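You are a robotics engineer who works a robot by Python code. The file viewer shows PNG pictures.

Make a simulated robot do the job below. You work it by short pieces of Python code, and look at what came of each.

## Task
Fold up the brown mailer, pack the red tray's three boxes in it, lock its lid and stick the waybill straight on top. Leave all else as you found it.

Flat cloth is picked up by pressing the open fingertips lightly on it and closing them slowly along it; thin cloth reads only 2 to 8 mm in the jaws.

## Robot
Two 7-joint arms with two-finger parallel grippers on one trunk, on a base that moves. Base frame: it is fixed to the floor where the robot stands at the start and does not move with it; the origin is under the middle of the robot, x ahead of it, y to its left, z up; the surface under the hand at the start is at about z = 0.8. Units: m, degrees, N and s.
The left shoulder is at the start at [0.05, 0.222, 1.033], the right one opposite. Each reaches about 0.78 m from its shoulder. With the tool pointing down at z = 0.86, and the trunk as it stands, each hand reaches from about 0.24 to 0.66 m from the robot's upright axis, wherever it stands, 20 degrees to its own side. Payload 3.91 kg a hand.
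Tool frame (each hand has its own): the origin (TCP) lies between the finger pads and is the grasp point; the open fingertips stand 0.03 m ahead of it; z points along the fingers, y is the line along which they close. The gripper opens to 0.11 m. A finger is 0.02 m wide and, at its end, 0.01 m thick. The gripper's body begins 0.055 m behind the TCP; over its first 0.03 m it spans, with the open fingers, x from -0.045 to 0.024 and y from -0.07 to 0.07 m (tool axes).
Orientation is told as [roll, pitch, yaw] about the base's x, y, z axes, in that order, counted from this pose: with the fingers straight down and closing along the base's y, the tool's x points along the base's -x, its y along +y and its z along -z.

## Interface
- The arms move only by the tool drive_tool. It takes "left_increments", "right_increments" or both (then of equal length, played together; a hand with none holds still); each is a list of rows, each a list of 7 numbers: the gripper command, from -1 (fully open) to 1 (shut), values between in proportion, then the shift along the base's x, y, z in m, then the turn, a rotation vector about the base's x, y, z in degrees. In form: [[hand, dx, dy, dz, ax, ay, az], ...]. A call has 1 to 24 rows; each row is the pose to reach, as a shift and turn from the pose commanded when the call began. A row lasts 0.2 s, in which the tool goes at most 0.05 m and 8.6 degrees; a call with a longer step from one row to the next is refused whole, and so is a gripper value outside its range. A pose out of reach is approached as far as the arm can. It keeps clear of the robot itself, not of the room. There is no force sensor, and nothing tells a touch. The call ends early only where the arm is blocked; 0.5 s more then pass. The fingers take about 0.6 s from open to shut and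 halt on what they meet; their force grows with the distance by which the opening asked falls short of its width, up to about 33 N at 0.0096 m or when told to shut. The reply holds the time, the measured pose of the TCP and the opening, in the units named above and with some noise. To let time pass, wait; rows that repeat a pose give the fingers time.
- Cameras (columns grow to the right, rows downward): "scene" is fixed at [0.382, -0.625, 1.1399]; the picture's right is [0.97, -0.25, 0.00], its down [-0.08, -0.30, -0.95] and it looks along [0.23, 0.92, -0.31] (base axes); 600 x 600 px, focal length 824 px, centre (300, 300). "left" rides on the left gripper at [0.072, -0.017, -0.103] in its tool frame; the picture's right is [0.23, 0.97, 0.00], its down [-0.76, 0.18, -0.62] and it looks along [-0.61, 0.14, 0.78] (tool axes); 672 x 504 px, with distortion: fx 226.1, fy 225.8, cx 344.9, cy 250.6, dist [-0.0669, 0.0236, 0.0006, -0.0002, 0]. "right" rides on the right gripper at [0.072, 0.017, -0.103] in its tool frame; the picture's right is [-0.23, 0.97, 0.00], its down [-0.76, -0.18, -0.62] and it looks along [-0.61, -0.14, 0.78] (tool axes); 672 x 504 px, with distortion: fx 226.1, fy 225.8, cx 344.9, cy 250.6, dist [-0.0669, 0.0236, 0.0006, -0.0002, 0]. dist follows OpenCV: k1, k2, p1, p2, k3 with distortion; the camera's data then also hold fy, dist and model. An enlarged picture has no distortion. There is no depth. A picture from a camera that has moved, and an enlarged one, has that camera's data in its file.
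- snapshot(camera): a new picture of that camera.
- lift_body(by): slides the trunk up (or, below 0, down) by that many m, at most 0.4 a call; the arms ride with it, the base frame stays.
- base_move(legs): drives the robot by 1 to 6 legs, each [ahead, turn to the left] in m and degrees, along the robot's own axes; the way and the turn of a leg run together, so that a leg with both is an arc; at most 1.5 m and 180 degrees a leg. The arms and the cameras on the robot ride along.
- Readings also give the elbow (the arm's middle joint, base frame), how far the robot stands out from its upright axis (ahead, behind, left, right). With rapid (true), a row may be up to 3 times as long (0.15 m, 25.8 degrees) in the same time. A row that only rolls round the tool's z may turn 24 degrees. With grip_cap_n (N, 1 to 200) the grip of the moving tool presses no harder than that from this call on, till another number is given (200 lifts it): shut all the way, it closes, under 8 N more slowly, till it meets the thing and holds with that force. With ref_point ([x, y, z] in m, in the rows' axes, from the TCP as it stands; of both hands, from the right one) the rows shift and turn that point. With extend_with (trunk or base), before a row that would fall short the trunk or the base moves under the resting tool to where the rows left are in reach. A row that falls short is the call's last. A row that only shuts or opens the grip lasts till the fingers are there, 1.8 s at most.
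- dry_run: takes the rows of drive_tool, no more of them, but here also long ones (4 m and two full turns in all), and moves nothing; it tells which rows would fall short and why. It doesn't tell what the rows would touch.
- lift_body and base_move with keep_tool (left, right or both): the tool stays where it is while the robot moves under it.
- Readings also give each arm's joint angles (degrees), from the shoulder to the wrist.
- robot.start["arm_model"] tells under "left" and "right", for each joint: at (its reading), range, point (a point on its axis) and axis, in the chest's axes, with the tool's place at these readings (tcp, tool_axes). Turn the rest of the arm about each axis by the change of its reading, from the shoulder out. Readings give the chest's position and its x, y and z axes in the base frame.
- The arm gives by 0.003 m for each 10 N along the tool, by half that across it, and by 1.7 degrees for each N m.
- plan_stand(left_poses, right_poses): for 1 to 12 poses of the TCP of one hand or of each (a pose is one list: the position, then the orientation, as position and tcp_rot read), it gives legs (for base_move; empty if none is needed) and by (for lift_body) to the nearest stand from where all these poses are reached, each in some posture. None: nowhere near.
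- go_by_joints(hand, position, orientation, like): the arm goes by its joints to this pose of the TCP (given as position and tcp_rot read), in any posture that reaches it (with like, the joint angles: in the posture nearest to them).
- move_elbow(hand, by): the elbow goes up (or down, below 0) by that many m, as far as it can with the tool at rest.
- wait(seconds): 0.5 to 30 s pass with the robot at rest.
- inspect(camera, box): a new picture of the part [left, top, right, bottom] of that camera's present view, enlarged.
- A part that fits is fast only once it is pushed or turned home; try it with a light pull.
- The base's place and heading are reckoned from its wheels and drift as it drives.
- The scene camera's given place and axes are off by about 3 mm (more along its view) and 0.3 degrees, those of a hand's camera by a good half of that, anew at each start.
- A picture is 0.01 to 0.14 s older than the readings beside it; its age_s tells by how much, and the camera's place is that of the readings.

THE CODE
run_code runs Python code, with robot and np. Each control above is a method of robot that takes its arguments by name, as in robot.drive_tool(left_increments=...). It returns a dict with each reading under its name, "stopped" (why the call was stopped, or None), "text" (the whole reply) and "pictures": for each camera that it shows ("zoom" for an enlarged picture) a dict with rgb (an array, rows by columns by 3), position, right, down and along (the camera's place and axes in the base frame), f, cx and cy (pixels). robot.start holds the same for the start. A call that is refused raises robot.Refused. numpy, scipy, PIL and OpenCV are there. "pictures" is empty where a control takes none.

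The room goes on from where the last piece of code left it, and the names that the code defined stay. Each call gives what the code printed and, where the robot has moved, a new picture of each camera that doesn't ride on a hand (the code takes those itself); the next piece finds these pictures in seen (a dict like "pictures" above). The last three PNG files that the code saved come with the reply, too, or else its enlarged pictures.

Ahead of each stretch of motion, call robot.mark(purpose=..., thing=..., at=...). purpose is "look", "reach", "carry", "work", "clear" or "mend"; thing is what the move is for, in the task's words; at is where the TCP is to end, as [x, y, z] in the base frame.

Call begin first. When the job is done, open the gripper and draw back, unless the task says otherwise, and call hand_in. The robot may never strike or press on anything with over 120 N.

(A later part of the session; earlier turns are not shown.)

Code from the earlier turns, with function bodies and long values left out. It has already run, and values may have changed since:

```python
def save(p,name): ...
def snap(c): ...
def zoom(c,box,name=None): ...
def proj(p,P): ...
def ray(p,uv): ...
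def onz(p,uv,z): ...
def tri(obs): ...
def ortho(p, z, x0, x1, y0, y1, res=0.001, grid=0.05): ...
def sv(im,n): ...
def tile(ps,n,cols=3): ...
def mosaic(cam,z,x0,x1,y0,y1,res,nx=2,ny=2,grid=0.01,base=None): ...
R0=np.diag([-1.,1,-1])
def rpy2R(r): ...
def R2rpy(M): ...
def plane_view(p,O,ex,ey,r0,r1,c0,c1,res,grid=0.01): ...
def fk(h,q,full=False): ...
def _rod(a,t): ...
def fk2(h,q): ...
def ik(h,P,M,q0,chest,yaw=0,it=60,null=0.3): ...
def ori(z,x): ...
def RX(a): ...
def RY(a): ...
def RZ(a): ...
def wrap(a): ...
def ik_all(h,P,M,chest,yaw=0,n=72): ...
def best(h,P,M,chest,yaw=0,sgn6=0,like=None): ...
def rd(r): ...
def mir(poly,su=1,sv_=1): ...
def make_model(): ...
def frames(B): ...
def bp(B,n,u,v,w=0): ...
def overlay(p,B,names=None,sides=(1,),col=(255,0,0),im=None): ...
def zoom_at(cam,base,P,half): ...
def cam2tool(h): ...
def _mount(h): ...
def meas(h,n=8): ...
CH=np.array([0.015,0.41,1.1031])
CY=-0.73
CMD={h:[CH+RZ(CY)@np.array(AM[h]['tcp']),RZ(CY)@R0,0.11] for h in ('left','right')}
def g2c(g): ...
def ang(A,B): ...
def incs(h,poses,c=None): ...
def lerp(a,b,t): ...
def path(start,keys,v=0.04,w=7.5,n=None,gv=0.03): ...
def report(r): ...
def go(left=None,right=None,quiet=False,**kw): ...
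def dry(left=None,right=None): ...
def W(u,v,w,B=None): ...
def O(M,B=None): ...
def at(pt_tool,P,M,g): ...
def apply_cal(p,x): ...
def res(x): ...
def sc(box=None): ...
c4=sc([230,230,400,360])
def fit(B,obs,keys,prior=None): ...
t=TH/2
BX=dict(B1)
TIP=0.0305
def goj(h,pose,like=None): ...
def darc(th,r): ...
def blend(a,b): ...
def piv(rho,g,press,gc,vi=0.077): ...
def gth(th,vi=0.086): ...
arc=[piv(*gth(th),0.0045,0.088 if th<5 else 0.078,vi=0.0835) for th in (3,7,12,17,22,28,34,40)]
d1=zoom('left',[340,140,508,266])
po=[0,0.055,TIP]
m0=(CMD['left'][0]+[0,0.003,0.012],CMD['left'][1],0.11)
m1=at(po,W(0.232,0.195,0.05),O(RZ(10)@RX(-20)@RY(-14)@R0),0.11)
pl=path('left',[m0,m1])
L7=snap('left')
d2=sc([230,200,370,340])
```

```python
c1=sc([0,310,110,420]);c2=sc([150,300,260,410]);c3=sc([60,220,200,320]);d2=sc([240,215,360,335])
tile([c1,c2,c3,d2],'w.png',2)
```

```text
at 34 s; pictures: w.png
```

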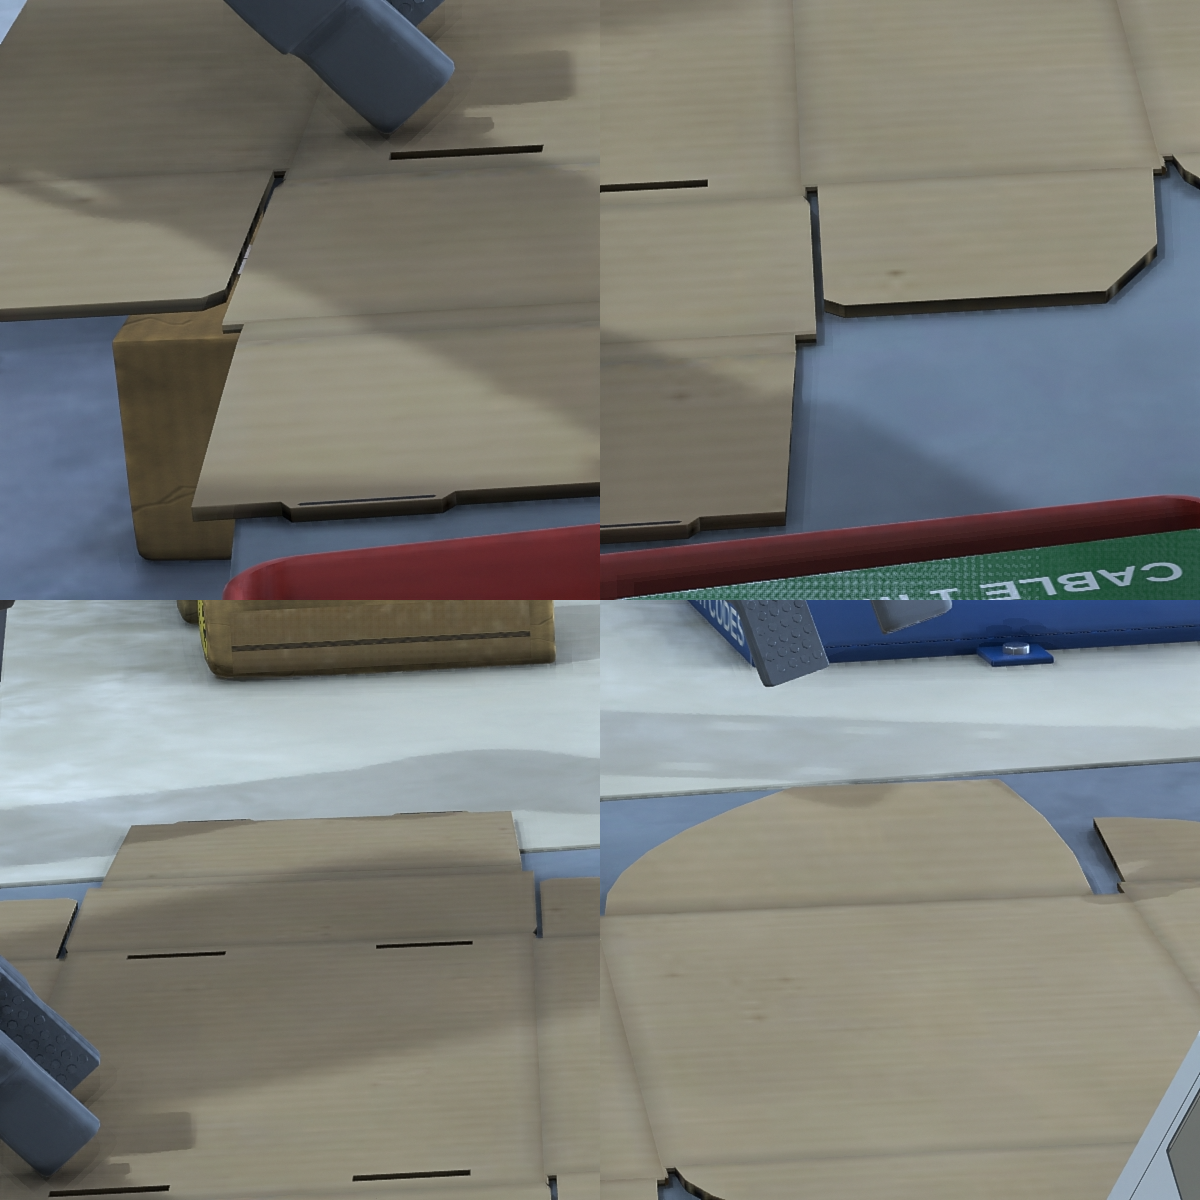

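```python
ob=[(c1,(191,508),'base',(-.0725,-.2875,t)),(c1,(222,325),'base',(-.0795,-.2015,t)),(c1,(274,172),'base',(-.0805,-.1155,t)),
(c2,(185,511),'base',(.0725,-.2875,t)),(c2,(216,335),'base',(.0795,-.2015,t)),(c2,(217,187),'base',(.0805,-.1155,t)),(c2,(508,290),'base',(.139,-.1875,t)),
(c3,(132,225),'base',(-.0725,.2875,t)),(c3,(512,211),'base',(.0725,.2875,t)),(d2,(494,218),'base',(.322,.191,t)),(d2,(400,180),'dustL',(.288,.178,t)),(d2,(190,187),'dustL',(.224,.178,t))]
BX=fit(BX,ob,['x','y','yaw','dustL'])
```

```text
{'x': np.float64(0.4326), 'y': np.float64(0.4114), 'yaw': np.float64(-6.9317), 'dustL': np.float64(15.487)} res mm [[-0.6, -0.1], [-0.5, -0.4], [0.3, -0.8], [0.8, 0.1], [0.4, -0.6], [-0.5, -0.7], [0.0, 0.0], [-1.7, 0.9], [0.3, 0.7], [0.4, 0.6], [-0.5, -0.1], [1.3, 0.1]]
at 34 s; pictures: none, as the robot has not moved
```

```python
def lidp(phi,s,v,h,phit,psi,rho,g=0.11):
    c,sn=np.cos(np.radians(phi)),np.sin(np.radians(phi))
    M=O(RY(-phit)@RZ(psi)@RX(rho)@R0)
    return at([0,g/2,TIP],W(0.078+s*c-h*sn,v,0.0015+s*sn+h*c),M,g)
s0=lidp(0,0.150,0.200,0.030,0,25,-55)
s1=lidp(0,0.150,0.192,0.0105,0,33,-75)
s2=lidp(0,0.167,0.158,0.0105,0,33,-75)
s3=lidp(10,0.167,0.150,0.009,10,33,-78)
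s4=lidp(25,0.162,0.125,0.003,25,28,-84)
s5=lidp(45,0.155,0.100,-0.0015,45,15,-88)
for s_ in (s0,s1,s2,s3,s4,s5): print(s_[0],(s_[0]-0.19*s_[1][:,2]),best('left',s_[0],s_[1],CH,CY,-1))
pa=path('left',[s0,s1]);pb=path(s1,[s2],v=0.015);pc=path(s2,[s3,s4,s5],v=0.02,w=5)
dry(pa+pb+pc)
```

```text
[0.6851 0.5762 0.8935] [0.6369 0.7242 1.0025] (array([ 78.,  18., -77.,  17., 133., -71.,   3.]), 31, array([0.35, 0.7 , 1.05]))
[0.6754 0.5882 0.8725] [0.5948 0.753  0.9217] (array([ 59.,  26., -48.,  35., 130., -61.,  -1.]), 34, array([0.31, 0.75, 0.97]))
[0.6882 0.5524 0.8725] [0.6076 0.7172 0.9217] (array([ 62.,  21., -53.,  30., 133., -58.,  -2.]), 31, array([0.33, 0.72, 0.98]))
[0.6716 0.549  0.8963] [0.5846 0.7166 0.9177] (array([ 53.,  24., -39.,  46., 129., -55.,  -8.]), 35, array([0.3 , 0.74, 0.95]))
[0.6376 0.5343 0.9198] [0.5696 0.7106 0.9003] (array([ 46.,  22., -28.,  50., 131., -63., -26.]), 33, array([0.28, 0.73, 0.92]))
[0.5908 0.5207 0.9439] [0.5738 0.7076 0.9139] (array([ 47.,  22., -28.,  51., 133., -78., -45.]), 31, array([0.29, 0.73, 0.93]))
dry 23 every row is in reach
at 34 s; pictures: scene
```

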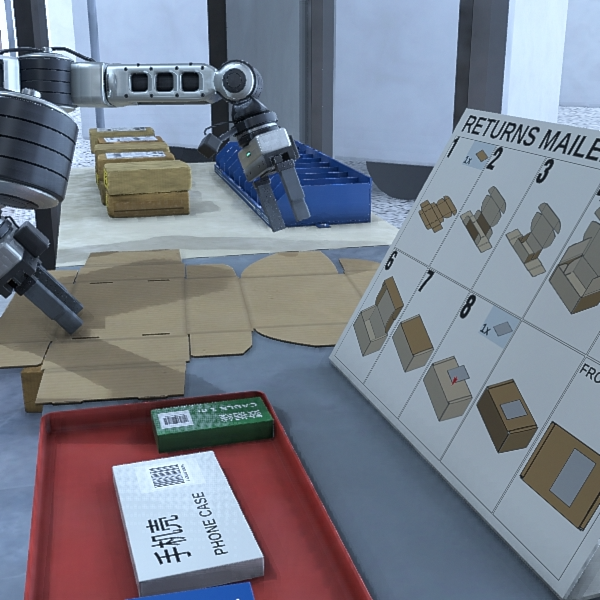

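```python
robot.mark(purpose='reach',thing='brown mailer',at=s2[0].tolist())
r=go(pa+pb)
L7=snap('left');d1=zoom('left',[340,140,508,266]);d2=sc([230,180,390,340])
tile([overlay(L7,BX),d1,d2],'w.png',2)
```

```text
NOTE ["left joints allow a turn about the tool's z of: [170.0, -180.0]"]
t 36.2 stopped: None
  left [0.6888 0.5506 0.8712] [-75.0, -0.2, 26.0] gap 0.1098 dP mm [ 0.6 -1.8 -1.3] dR [ 0.1 -0.2 -0.1] q [ 61  20 -46  30 127 -60  -1]
  right [0.3545 0.3548 0.8308] [0.0, -40.5, -1.0] gap 0.0499 dP mm [-1.  -2.1  4. ] dR [-0.  -0.5 -0. ] q [  81   20 -113  133 -150   98  -60]
  chest [0.0141, 0.4108, 1.099]
at 36 s; pictures: scene, w.png
```

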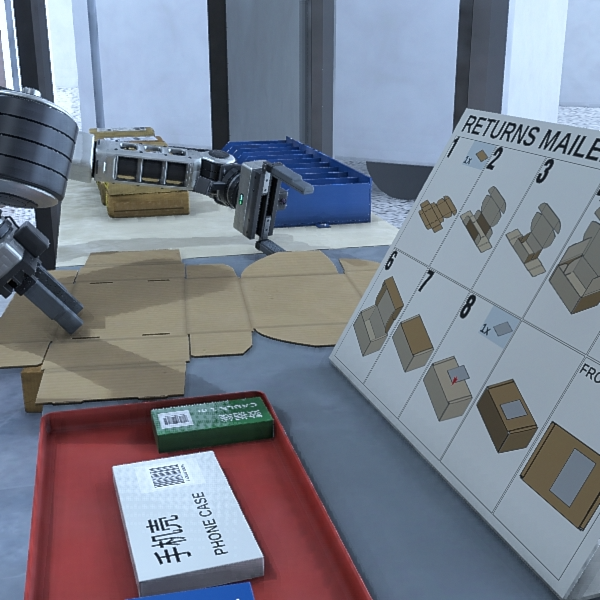

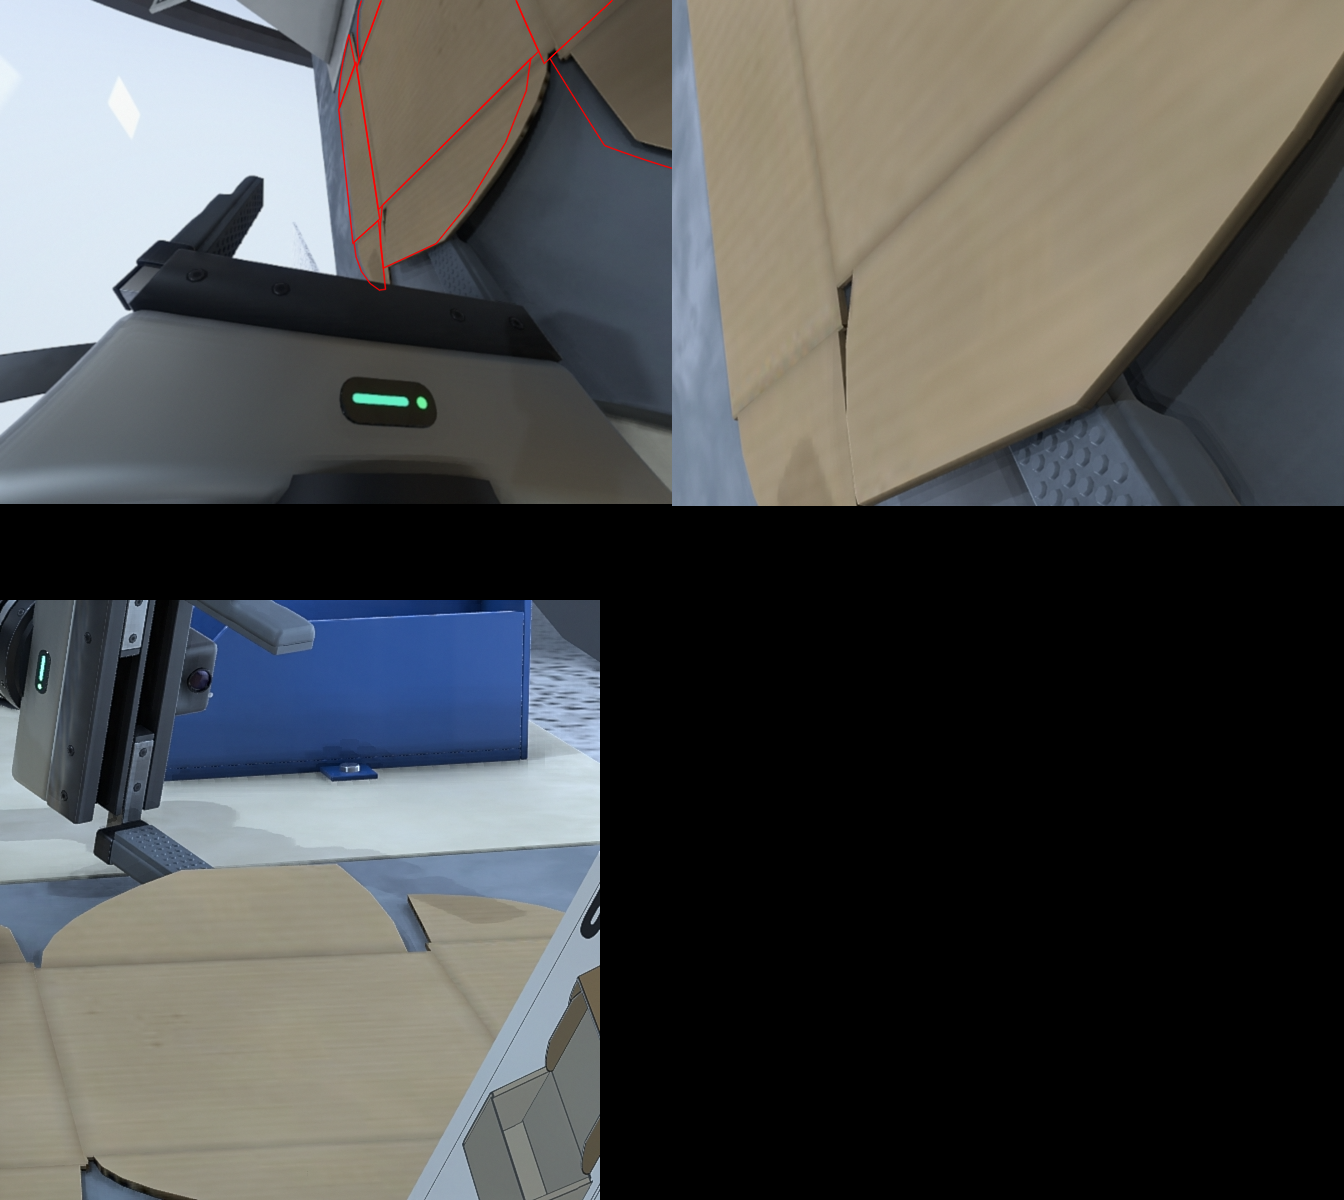

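```python
robot.mark(purpose='work',thing='brown mailer',at=s4[0].tolist())
r=go(path(s2,[s3,s4],v=0.015,w=5))
L7=snap('left');d2=sc([130,130,400,400])
tile([overlay(L7,dict(BX,back=25)),overlay(d2,dict(BX,back=25))],'w.png',2)
```

```text
NOTE ["left joints allow a turn about the tool's z of: [150.0, -210.0]"]
t 38.0 stopped: None
  left [0.6391 0.5361 0.9193] [-96.1, -22.5, 24.0] gap 0.1098 dP mm [ 1.5  1.8 -0.5] dR [ 0.4 -0.4  0.6] q [ 47  23 -31  51 134 -61 -27]
  right [0.3557 0.3563 0.8312] [-0.2, -40.7, -1.4] gap 0.0499 dP mm [ 0.2 -0.6  4.4] dR [-0.2 -0.7 -0.5] q [  81   19 -113  133 -149   98  -60]
  chest [0.0145, 0.4111, 1.099]
at 38 s; pictures: scene, w.png
```

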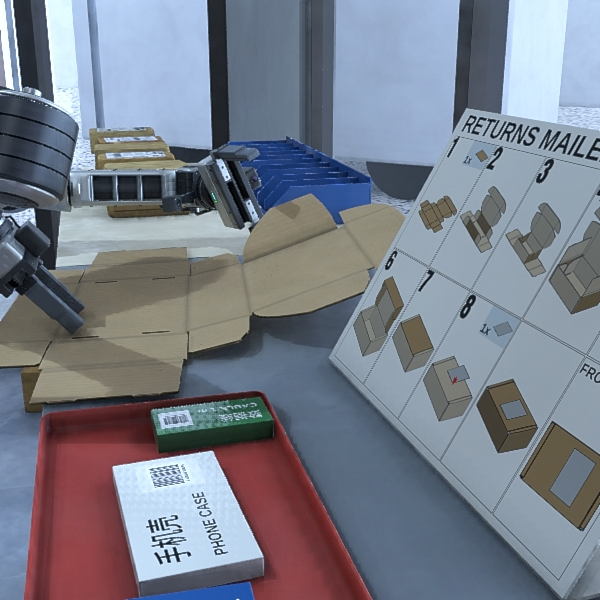

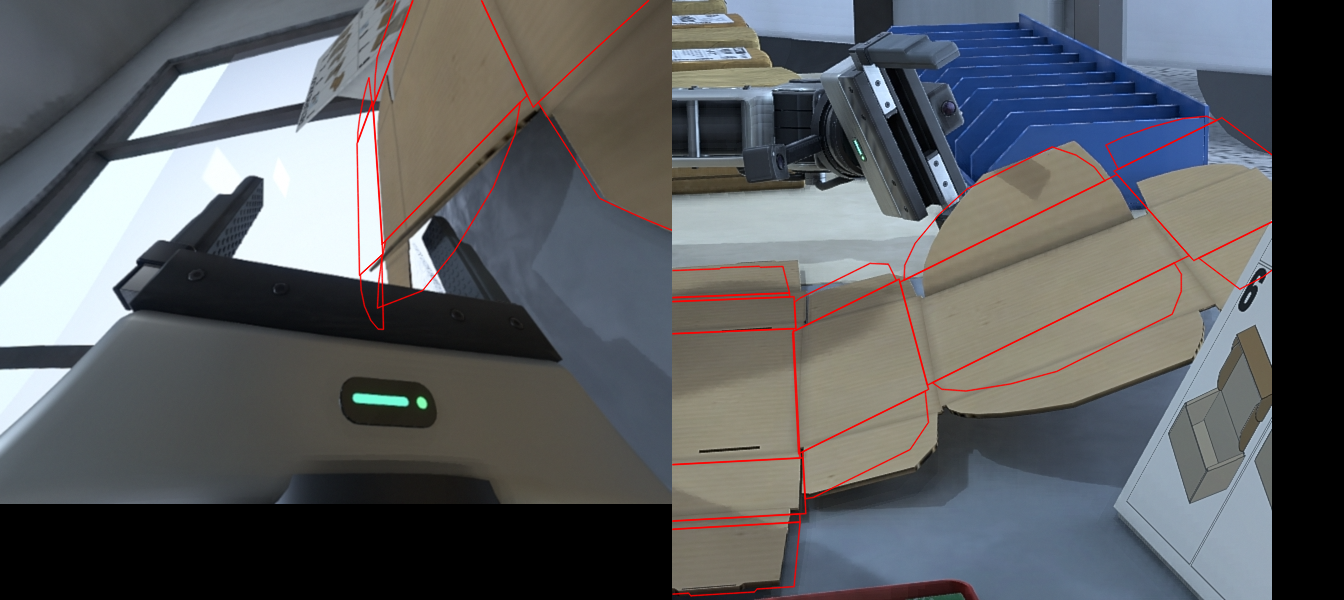

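```python
c1=sc([0,310,110,420]);c2=sc([150,290,270,410]);c3=sc([60,220,200,320]);d2=sc([230,170,410,350])
tile([c1,c2,c3,d2],'w.png',2)
```

```text
at 38 s; pictures: w.png
```

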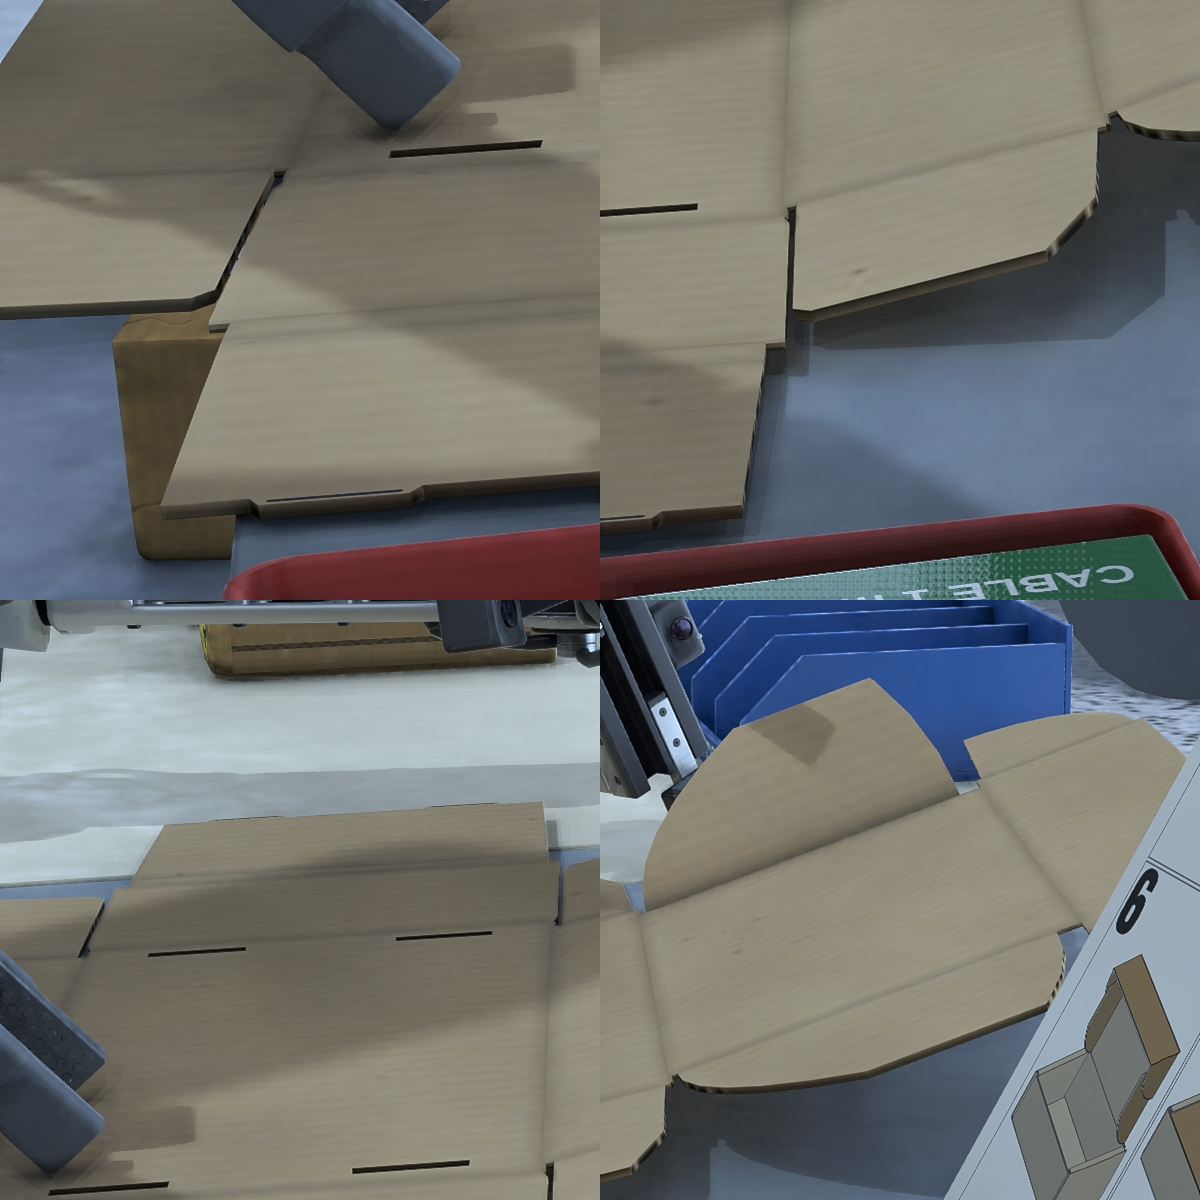

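```python
ob=[(c1,(159,506),'base',(-.0725,-.2875,t)),(c1,(209,325),'base',(-.0795,-.2015,t)),(c1,(274,172),'base',(-.0805,-.1155,t)),
(c2,(141,506),'base',(.0725,-.2875,t)),(c2,(184,343),'base',(.0795,-.2015,t)),(c2,(196,206),'base',(.0805,-.1155,t)),(c2,(447,250),'back',(.139,-.1875,t)),
(c3,(163,225),'base',(-.0725,.2875,t)),(c3,(543,201),'base',(.0725,.2875,t)),(d2,(364,140),'flap',(.322,.191,t)),(d2,(270,78),'dustL',(.288,.178,t)),(d2,(133,127),'dustL',(.224,.178,t)),
(d2,(75,473),'back',(.159,-.108,t)),(d2,(458,331),'lid',(.305,-.108,t)),(d2,(359,196),'lid',(.305,.108,t)),(d2,(545,120),'flap',(.393,.119,t))]
Bt=fit(dict(BX,back=15,dustL=40),ob,['x','y','yaw','zt','pitch','roll','back','lid','flap','dustL'])
def tobox(P,B=None):
    B=B or BX;return RZ(-B['yaw'])@(np.asarray(P)-[B['x'],B['y'],B['zt']])
def inpanel(P,B,n):
    Rr,tt=frames(B)[n];return Rr.T@(np.asarray(P)-tt)
tipP=CMD['left'][0]+CMD['left'][1]@np.array([0,0.055,TIP]);print(inpanel(tipP,Bt,'lid'),inpanel(tipP,Bt,'dustL'))
```

```text
{'x': np.float64(0.4359), 'y': np.float64(0.4092), 'yaw': np.float64(-8.7028), 'zt': np.float64(0.8019), 'pitch': np.float64(-1.9638), 'roll': np.float64(0.0597), 'back': np.float64(11.0396), 'lid': np.float64(6.3346), 'flap': np.float64(-0.4745), 'dustL': np.float64(49.212)} res mm [[-0.3, 0.7], [-0.5, 0.0], [0.4, -0.6], [0.8, 0.3], [0.5, -0.3], [-0.1, -0.3], [-0.1, -0.2], [-0.7, 0.1], [0.6, 0.1], [0.5, 0.5], [-0.0, -0.4], [0.7, 0.2], [-0.1, 0.2], [-1.4, 0.1], [0.0, -0.6], [-0.5, 0.1]]
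[0.2306 0.1336 0.0251] [ 0.2306  0.1438 -0.003 ]
at 38 s; pictures: none, as the robot has not moved
```

```python
BX=dict(x=0.4359,y=0.4092,yaw=-8.5,zt=0.7995)
pc_=[0.0105,0.055,TIP]
cP=tobox(CMD['left'][0]+CMD['left'][1]@np.array(pc_));rad=np.hypot(cP[0]-0.078,cP[2]-0.0015);a0=np.degrees(np.arctan2(cP[2]-0.0015,cP[0]-0.078));print(cP,rad,a0)
def lidq(a,phit,psi,rho,v,r_=None):
    r_=r_ or rad
    return at(pc_,W(0.078+r_*np.cos(np.radians(a)),v,0.0015+r_*np.sin(np.radians(a))),O(RY(-phit)@RZ(psi)@RX(rho)@R0),0.11)
ks=[lidq(a,np.interp(a,[26,80],[25,70]),np.interp(a,[26,80],[29,3]),np.interp(a,[26,80],[-84,-80]),cP[1]+np.interp(a,[26,45],[0,0.004])) for a in np.arange(31,81,5.4)]
hold4=(CMD['right'][0]+[0,0,-0.003],CMD['right'][1],0.05)
dry(ks,[hold4])
robot.mark(purpose='work',thing='brown mailer',at=ks[-1][0].tolist())
r=go([tuple(CMD['left'])]+ks,[hold4])
L7=snap('left');d2=sc([60,60,400,400])
tile([L7,d2],'w.png',2)
```

```text
[0.2082 0.1276 0.0688] 0.14656448740492717 27.31903820144064
dry 10 every row is in reach
NOTE ["left joints allow a turn about the tool's z of: [130.0, -240.0]", "right joints allow a turn about the tool's z of: [250.0, -160.0]"]
t 40.7 stopped: None
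  left [0.5089 0.5521 0.9737] [-88.0, -69.5, 0.6] gap 0.1098 dP mm [-1.  -0.4 -0.9] dR [ 0.2 -0.1  0.5] q [ 37  38 -26  83 131 -72 -54]
  right [0.3552 0.3562 0.8332] [-0.5, -41.1, -0.8] gap 0.0499 dP mm [-0.3 -0.7  9.4] dR [-0.4 -1.1 -0.1] q [  81   19 -113  133 -150   98  -60]
  chest [0.014, 0.4094, 1.0992]
at 41 s; pictures: scene, w.png
```

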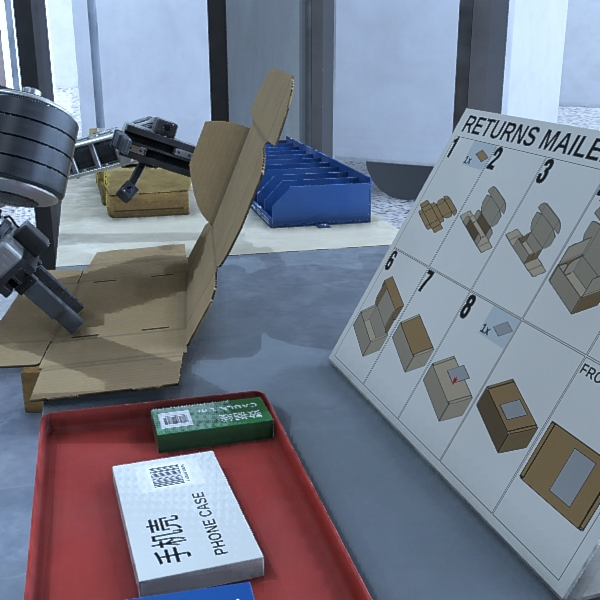

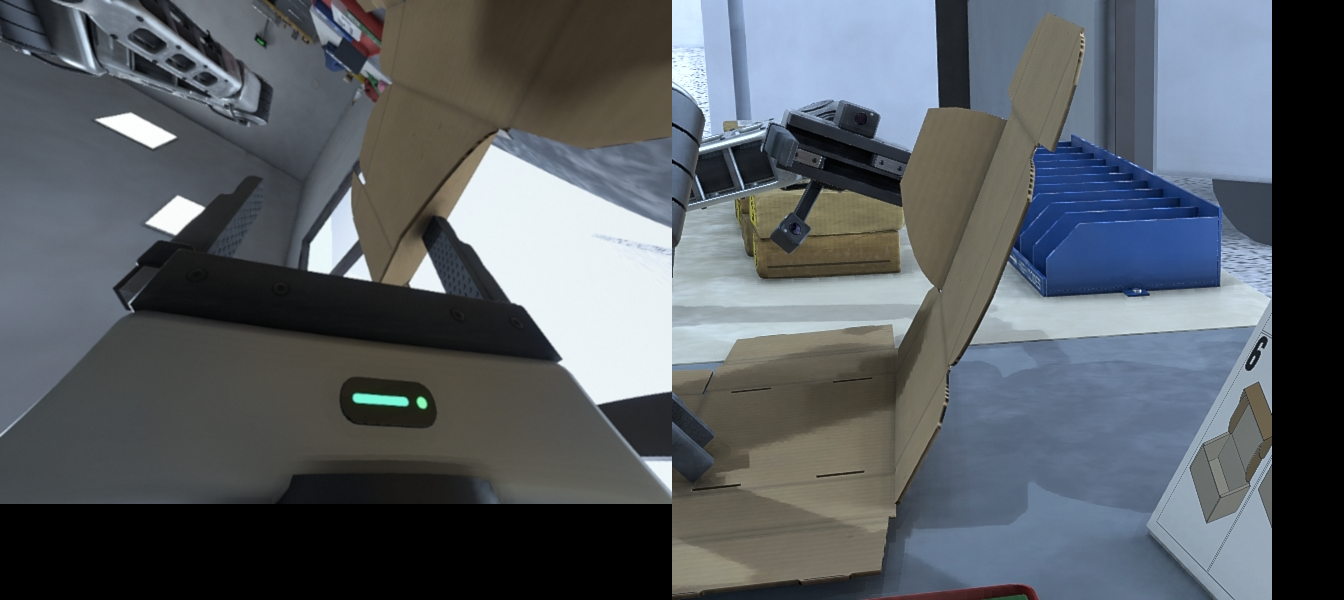

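```python
c1=sc([0,310,110,420]);c2=sc([140,260,290,410]);c3=sc([60,210,230,330]);d2=sc([170,60,340,230])
tile([c1,c2,c3,d2],'w.png',2)
```

```text
at 41 s; pictures: w.png
```

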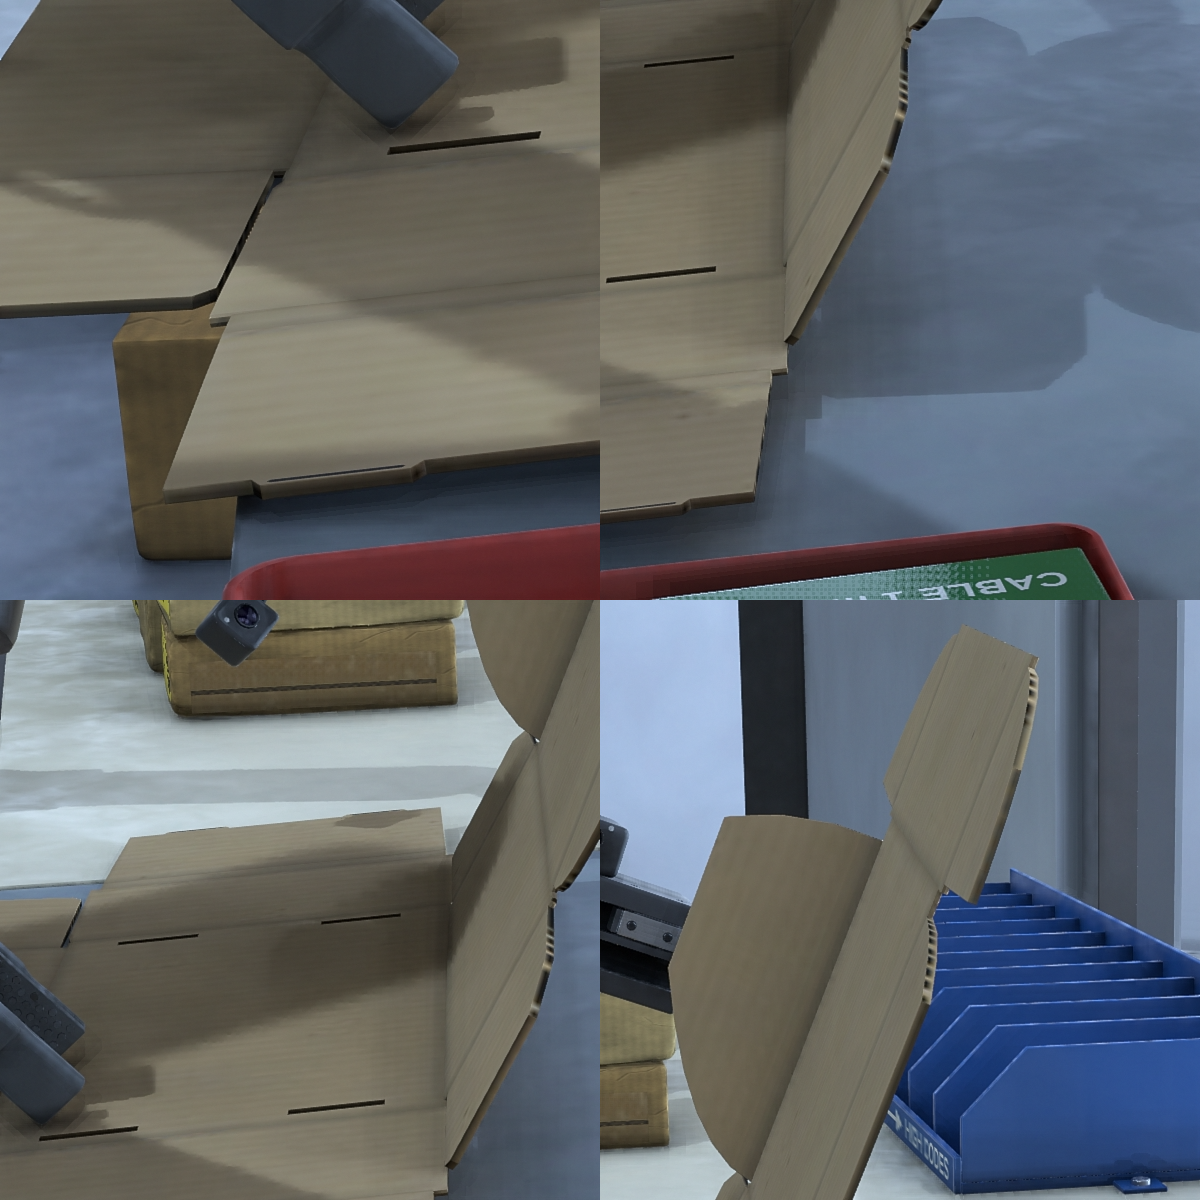

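```python
ob=[(c1,(163,490),'base',(-.0725,-.2875,t)),(c1,(210,319),'base',(-.0795,-.2015,t)),(c1,(274,172),'base',(-.0805,-.1155,t)),
(c2,(154,493),'base',(.0725,-.2875,t)),(c2,(187,369),'base',(.0795,-.2015,t)),(c2,(282,165),'beR',(.139,-.1875,t)),
(c3,(130,238),'base',(-.0725,.2875,t)),(c3,(441,207),'base',(.0725,.2875,t)),(d2,(284,183),'flap',(.322,.191,t)),(d2,(124,217),'dustL',(.288,.178,t)),(d2,(68,368),'dustL',(.224,.178,t)),
(c3,(553,291),'back',(.159,-.108,t)),(d2,(282,241),'lid',(.305,.108,t)),(d2,(364,26),'flap',(.393,.119,t)),(d2,(435,56),'flap',(.393,-.119,t)),(d2,(146,581),'back',(.159,.108,t))]
Bt=fit(dict(BX,back=60,lid=8,dustL=55),ob,['x','y','yaw','zt','pitch','back','lid','flap','dustL','beR'])
tipP=CMD['left'][0]+CMD['left'][1]@np.array(pc_);print(inpanel(tipP,Bt,'lid'),inpanel(tipP,Bt,'dustL'))
print(CMD['right'][0],CMD['right'][1]@[0,0,1])
```

```text
{'x': np.float64(0.4353), 'y': np.float64(0.4138), 'yaw': np.float64(-8.4022), 'zt': np.float64(0.8044), 'pitch': np.float64(-4.2368), 'back': np.float64(56.5759), 'lid': np.float64(6.5578), 'flap': np.float64(-0.4978), 'dustL': np.float64(58.0331), 'beR': np.float64(-0.7034)} res mm [[0.1, 2.0], [-0.1, 0.1], [0.5, -1.5], [0.3, 1.1], [-0.1, -0.6], [-0.2, 0.4], [-1.0, -0.1], [0.3, -0.5], [0.0, -0.6], [-0.0, 0.0], [0.1, -0.8], [-0.5, -1.8], [-0.2, 0.5], [0.2, 0.1], [-0.5, 0.8], [1.6, 0.8]]
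[0.2126 0.127  0.0342] [0.2126 0.1471 0.002 ]
[0.3555 0.3569 0.8238] [ 0.6427 -0.0112 -0.766 ]
at 41 s; pictures: none, as the robot has not moved
```

```python
vv=cP[1]+0.004
def lq(a,dv=0): return lidq(a,np.interp(a,[80,130],[70,112]),np.interp(a,[80,130],[3,-15]),-80,vv+dv)
ks=[lq(a) for a in np.linspace(85,130,9)]
o_,C_=_mount('left');print([tobox(k[0]+k[1]@o_).round(3) for k in ks[::4]])
dry(ks)
robot.mark(purpose='work',thing='brown mailer',at=ks[-1][0].tolist())
r=go(ks)
L7=snap('left');d2=sc([0,60,340,400])
tile([L7,overlay(d2,dict(BX,back=108,lid=8,dustL=58))],'w.png',2)
```

```text
[array([-0.017,  0.249,  0.112]), array([-0.057,  0.257,  0.089]), array([-0.093,  0.262,  0.052])]
dry 9 every row is in reach
NOTE ["left joints allow a turn about the tool's z of: [80.0, -300.0]"]
t 42.9 stopped: None
  left [0.381  0.568  0.9055] [67.4, -63.2, -152.8] gap 0.1098 dP mm [-0.6  0.3  0.2] dR [ 0.2 -0.4  0.2] q [  0  49  -8 113 122 -63 -98]
  right [0.3548 0.3547 0.8313] [0.0, -41.0, -1.0] gap 0.0499 dP mm [-0.7 -2.2  7.5] dR [-0. -1. -0.] q [  81   20 -113  133 -150   98  -60]
  chest [0.0139, 0.4096, 1.0988]
at 43 s; pictures: scene, w.png
```

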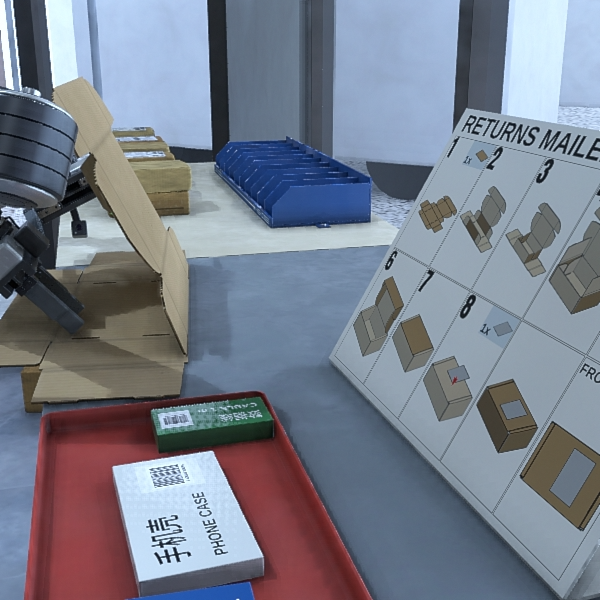

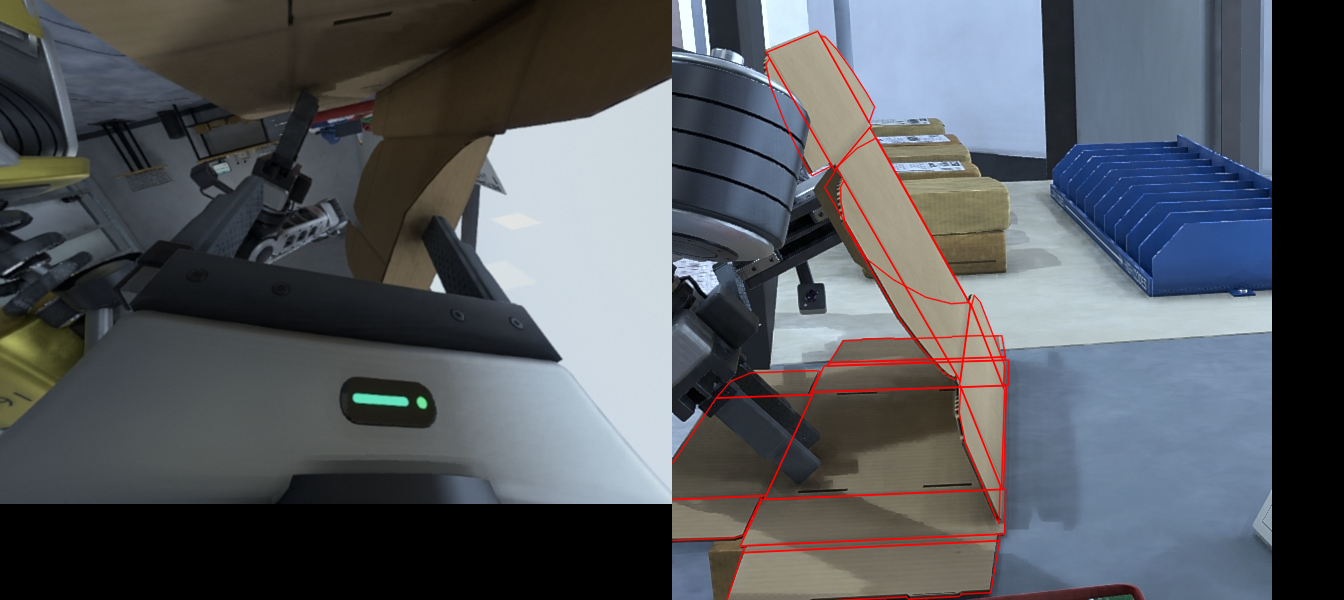

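```python
ks=[lq(a,dv) for a,dv in zip(np.linspace(123,80,7),np.linspace(0.001,0.008,7))]
r=go(ks)
L7=snap('left');d2=sc([60,40,340,400])
tile([L7,overlay(d2,dict(BX,back=80,lid=0,dustL=30))],'w.png',2)
```

```text
NOTE ["left joints allow a turn about the tool's z of: [120.0, -240.0]"]
t 44.7 stopped: None
  left [0.5116 0.5604 0.9721] [-88.2, -69.9, 0.0] gap 0.1098 dP mm [ 1.7 -0.2 -2.4] dR [-0.  -0.1 -0.2] q [ 37  39 -26  81 132 -74 -56]
  right [0.3548 0.3547 0.8313] [0.0, -41.0, -1.0] gap 0.0499 dP mm [-0.7 -2.2  7.5] dR [-0. -1. -0.] q [  81   20 -113  133 -150   98  -60]
  chest [0.0139, 0.4094, 1.099]
at 45 s; pictures: scene, w.png
```

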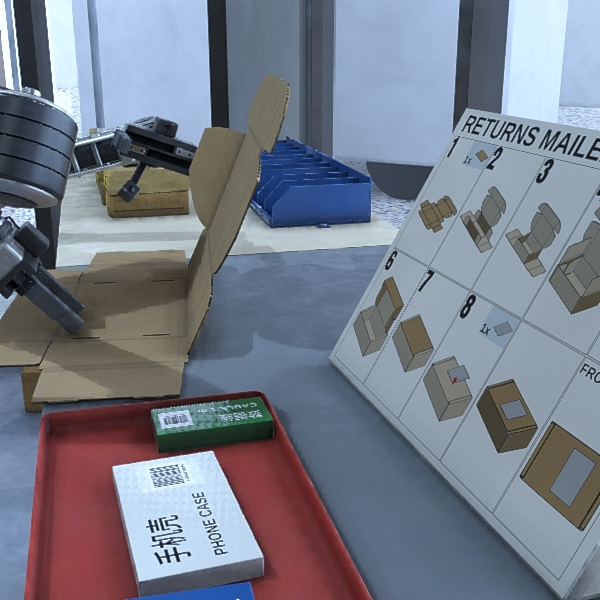

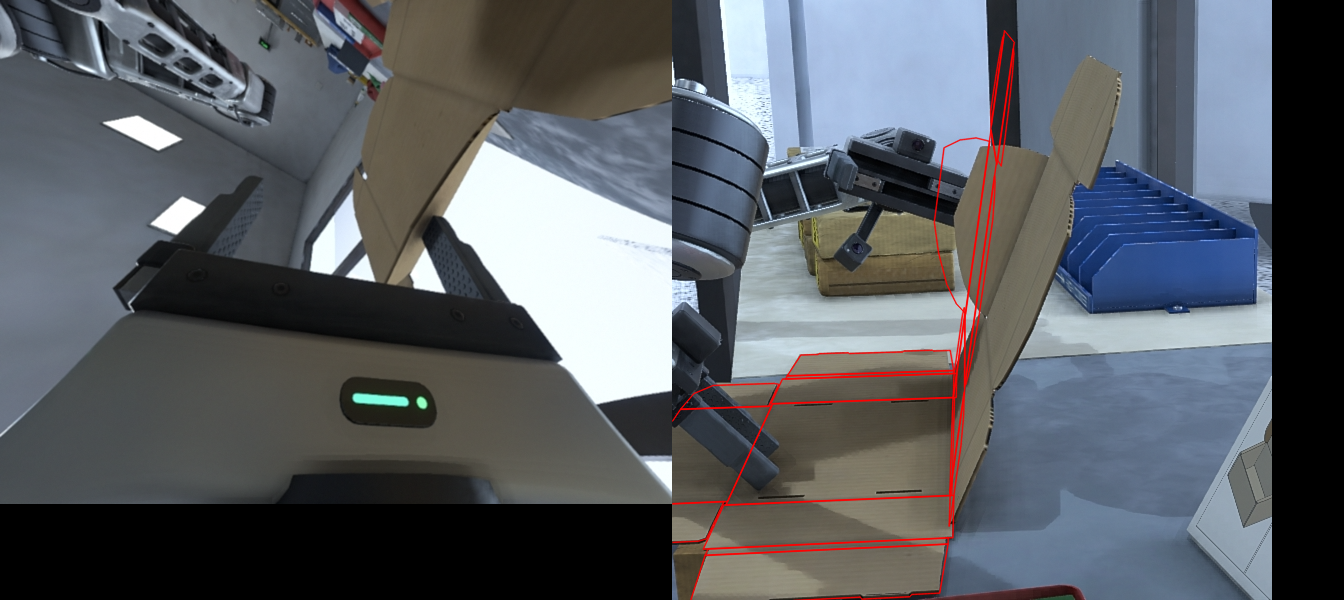

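```python
c2=sc([140,260,290,410]);d2=sc([170,60,340,230]);d3=sc([160,190,280,310])
tile([c2,d2,d3],'w.png',3)
```

```text
at 45 s; pictures: w.png
```

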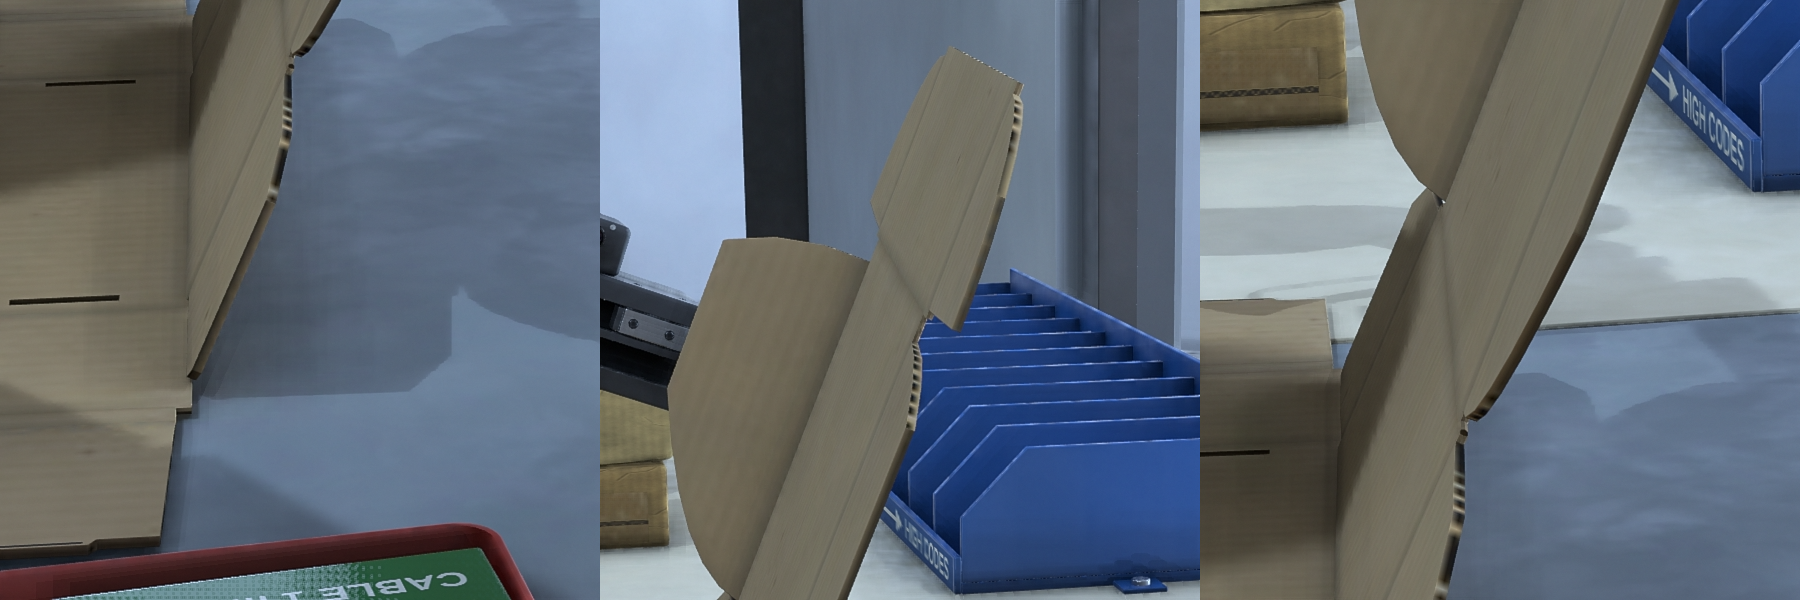

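```python
ob=[(c2,(160,537),'base',(.0725,-.2875,t)),(c2,(191,408),'base',(.0795,-.2015,t)),(c2,(270,198),'back',(.139,-.1875,t)),(c2,(119,295),'base',(.057,-.110,t)),(c2,(135,80),'base',(.057,.1145,t)),
(d3,(124,298),'base',(.0725,.2875,t)),(d2,(270,201),'flap',(.322,.191,t)),(d2,(123,240),'dustL',(.288,.178,t)),(d2,(70,386),'dustL',(.224,.178,t)),
(d3,(265,418),'back',(.159,-.108,t)),(d2,(269,262),'lid',(.305,.108,t)),(d2,(350,47),'flap',(.393,.119,t)),(d2,(419,81),'flap',(.393,-.119,t)),(d3,(243,203),'back',(.159,.108,t))]
Bt=fit(dict(BX,back=60,lid=3,dustL=55),ob,['x','y','yaw','back','lid','flap','dustL'])
tipP=CMD['left'][0]+CMD['left'][1]@np.array(pc_);print(inpanel(tipP,Bt,'lid'),inpanel(tipP,Bt,'dustL'))
```

```text
{'x': np.float64(0.4352), 'y': np.float64(0.4113), 'yaw': np.float64(-8.1989), 'back': np.float64(65.2478), 'lid': np.float64(2.2476), 'flap': np.float64(-0.3819), 'dustL': np.float64(49.836)} res mm [[0.9, 0.3], [0.6, -0.5], [-0.4, -0.1], [-0.2, -0.4], [-0.4, -0.2], [0.5, 0.2], [0.3, 0.1], [0.3, 0.4], [-0.6, 1.1], [-0.6, -0.7], [-0.4, 0.5], [-0.0, -0.0], [-0.3, 1.1], [0.4, 0.6]]
[0.2218 0.1371 0.0332] [ 0.2218  0.1522 -0.0008]
at 45 s; pictures: none, as the robot has not moved
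```

```python
k1=lidq(68,58,12,-82,vv+0.016);k2=lidq(58,52,18,-84,vv+0.035);k3=lidq(56,52,18,-84,0.190)
ks=path('left',[k1,k2,k3],v=0.02);dry(ks)
robot.mark(purpose='clear',thing='brown mailer',at=k3[0].tolist())
r=go(ks)
c2=sc([140,260,290,410]);d2=sc([200,70,400,270]);d3=sc([160,190,300,330])
tile([c2,d2,d3],'w.png',3)
```

```text
dry 5 every row is in reach
NOTE ["left joints allow a turn about the tool's z of: [130.0, -230.0]"]
t 46.6 stopped: None
  left [0.5833 0.6062 0.9601] [-105.9, -48.7, 19.7] gap 0.1098 dP mm [ 0.8 -0.1  0.1] dR [-0.1 -0.2  0.1] q [ 47  31 -27  52 140 -83 -50]
  right [0.3548 0.3547 0.8313] [0.0, -41.0, -1.0] gap 0.0499 dP mm [-0.7 -2.2  7.5] dR [-0. -1. -0.] q [  81   20 -113  133 -150   98  -60]
  chest [0.0138, 0.4094, 1.0988]
at 47 s; pictures: scene, w.png
```

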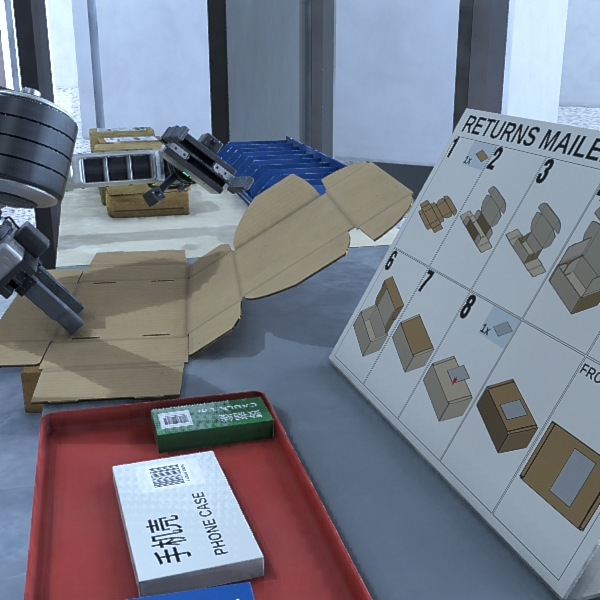

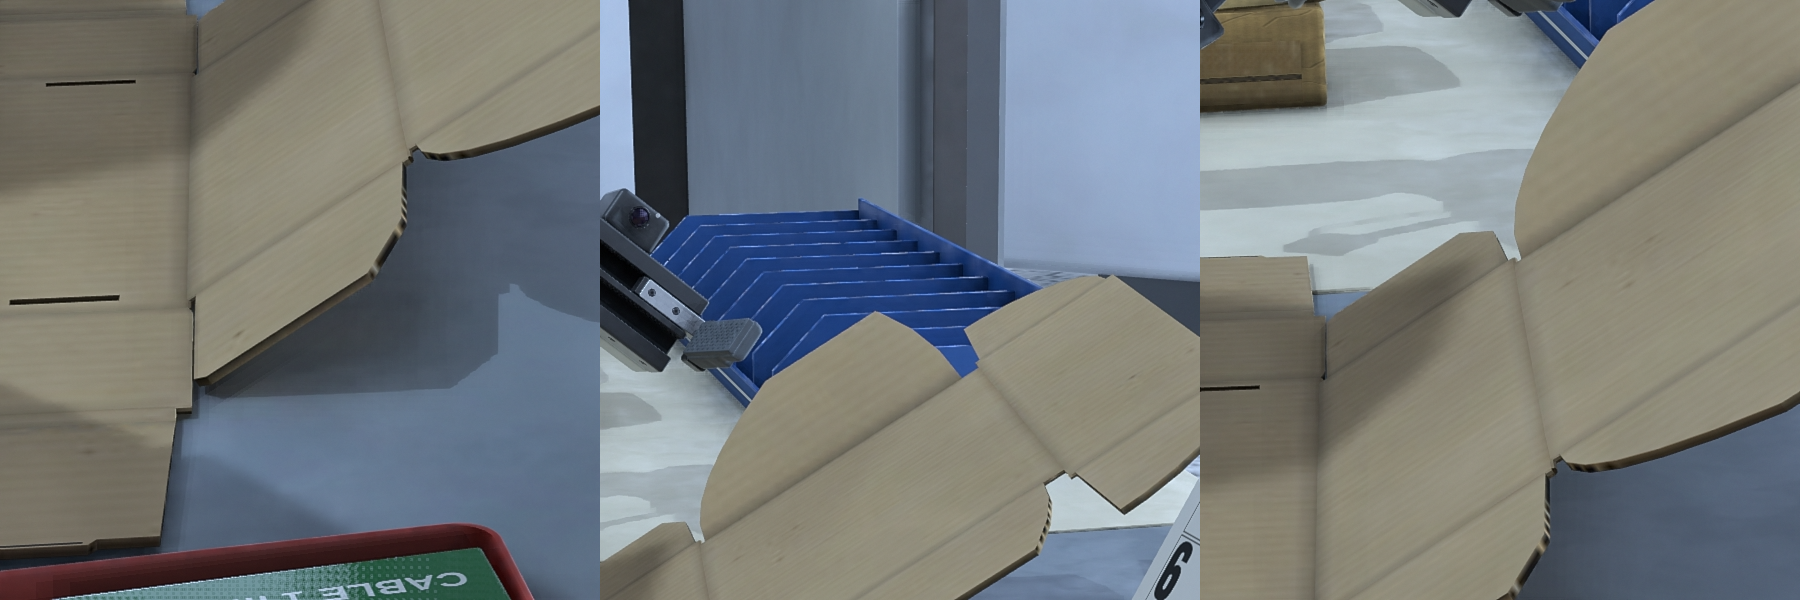

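```python
ob=[(c2,(160,537),'base',(.0725,-.2875,t)),(c2,(191,408),'base',(.0795,-.2015,t)),(c2,(371,270),'back',(.139,-.1875,t)),(c2,(119,295),'base',(.057,-.110,t)),(c2,(135,80),'base',(.057,.1145,t)),
(d3,(107,256),'base',(.0725,.2875,t)),(d2,(364,329),'flap',(.322,.191,t)),(d2,(276,311),'dustL',(.288,.178,t)),(d2,(164,381),'dustL',(.224,.178,t)),
(d3,(360,457),'back',(.159,-.108,t)),(d2,(360,377),'lid',(.305,.108,t)),(d2,(512,275),'flap',(.393,.119,t)),(d2,(523,508),'flap',(.322,-.191,t)),(d3,(318,261),'back',(.159,.108,t))]
Bt=fit(dict(BX,back=32,lid=0,dustL=25),ob,['x','y','yaw','back','lid','flap','dustL'])
```

```text
{'x': np.float64(0.4352), 'y': np.float64(0.4109), 'yaw': np.float64(-8.1885), 'back': np.float64(31.6974), 'lid': np.float64(0.1104), 'flap': np.float64(-0.4268), 'dustL': np.float64(32.9892)} res mm [[1.0, 0.5], [0.7, -0.4], [-0.3, 0.5], [-0.1, -0.2], [-0.3, -0.0], [0.3, 0.0], [0.1, -0.0], [-1.0, -0.0], [0.7, 0.1], [-0.8, -0.2], [-0.1, 0.4], [0.1, -0.1], [-0.8, 0.3], [0.4, -0.0]]
at 47 s; pictures: none, as the robot has not moved
```

```python
BX=dict(x=0.4352,y=0.4109,yaw=-8.2,zt=0.7995,back=31.7,dustL=33,front=3)
from matplotlib.path import Path as _P
```

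```text
Traceback (most recent call last):
  File "code52", line 2, in <module>
    from matplotlib.path import Path as _P
ModuleNotFoundError: No module named 'matplotlib'
at 47 s; pictures: none, as the robot has not moved
```

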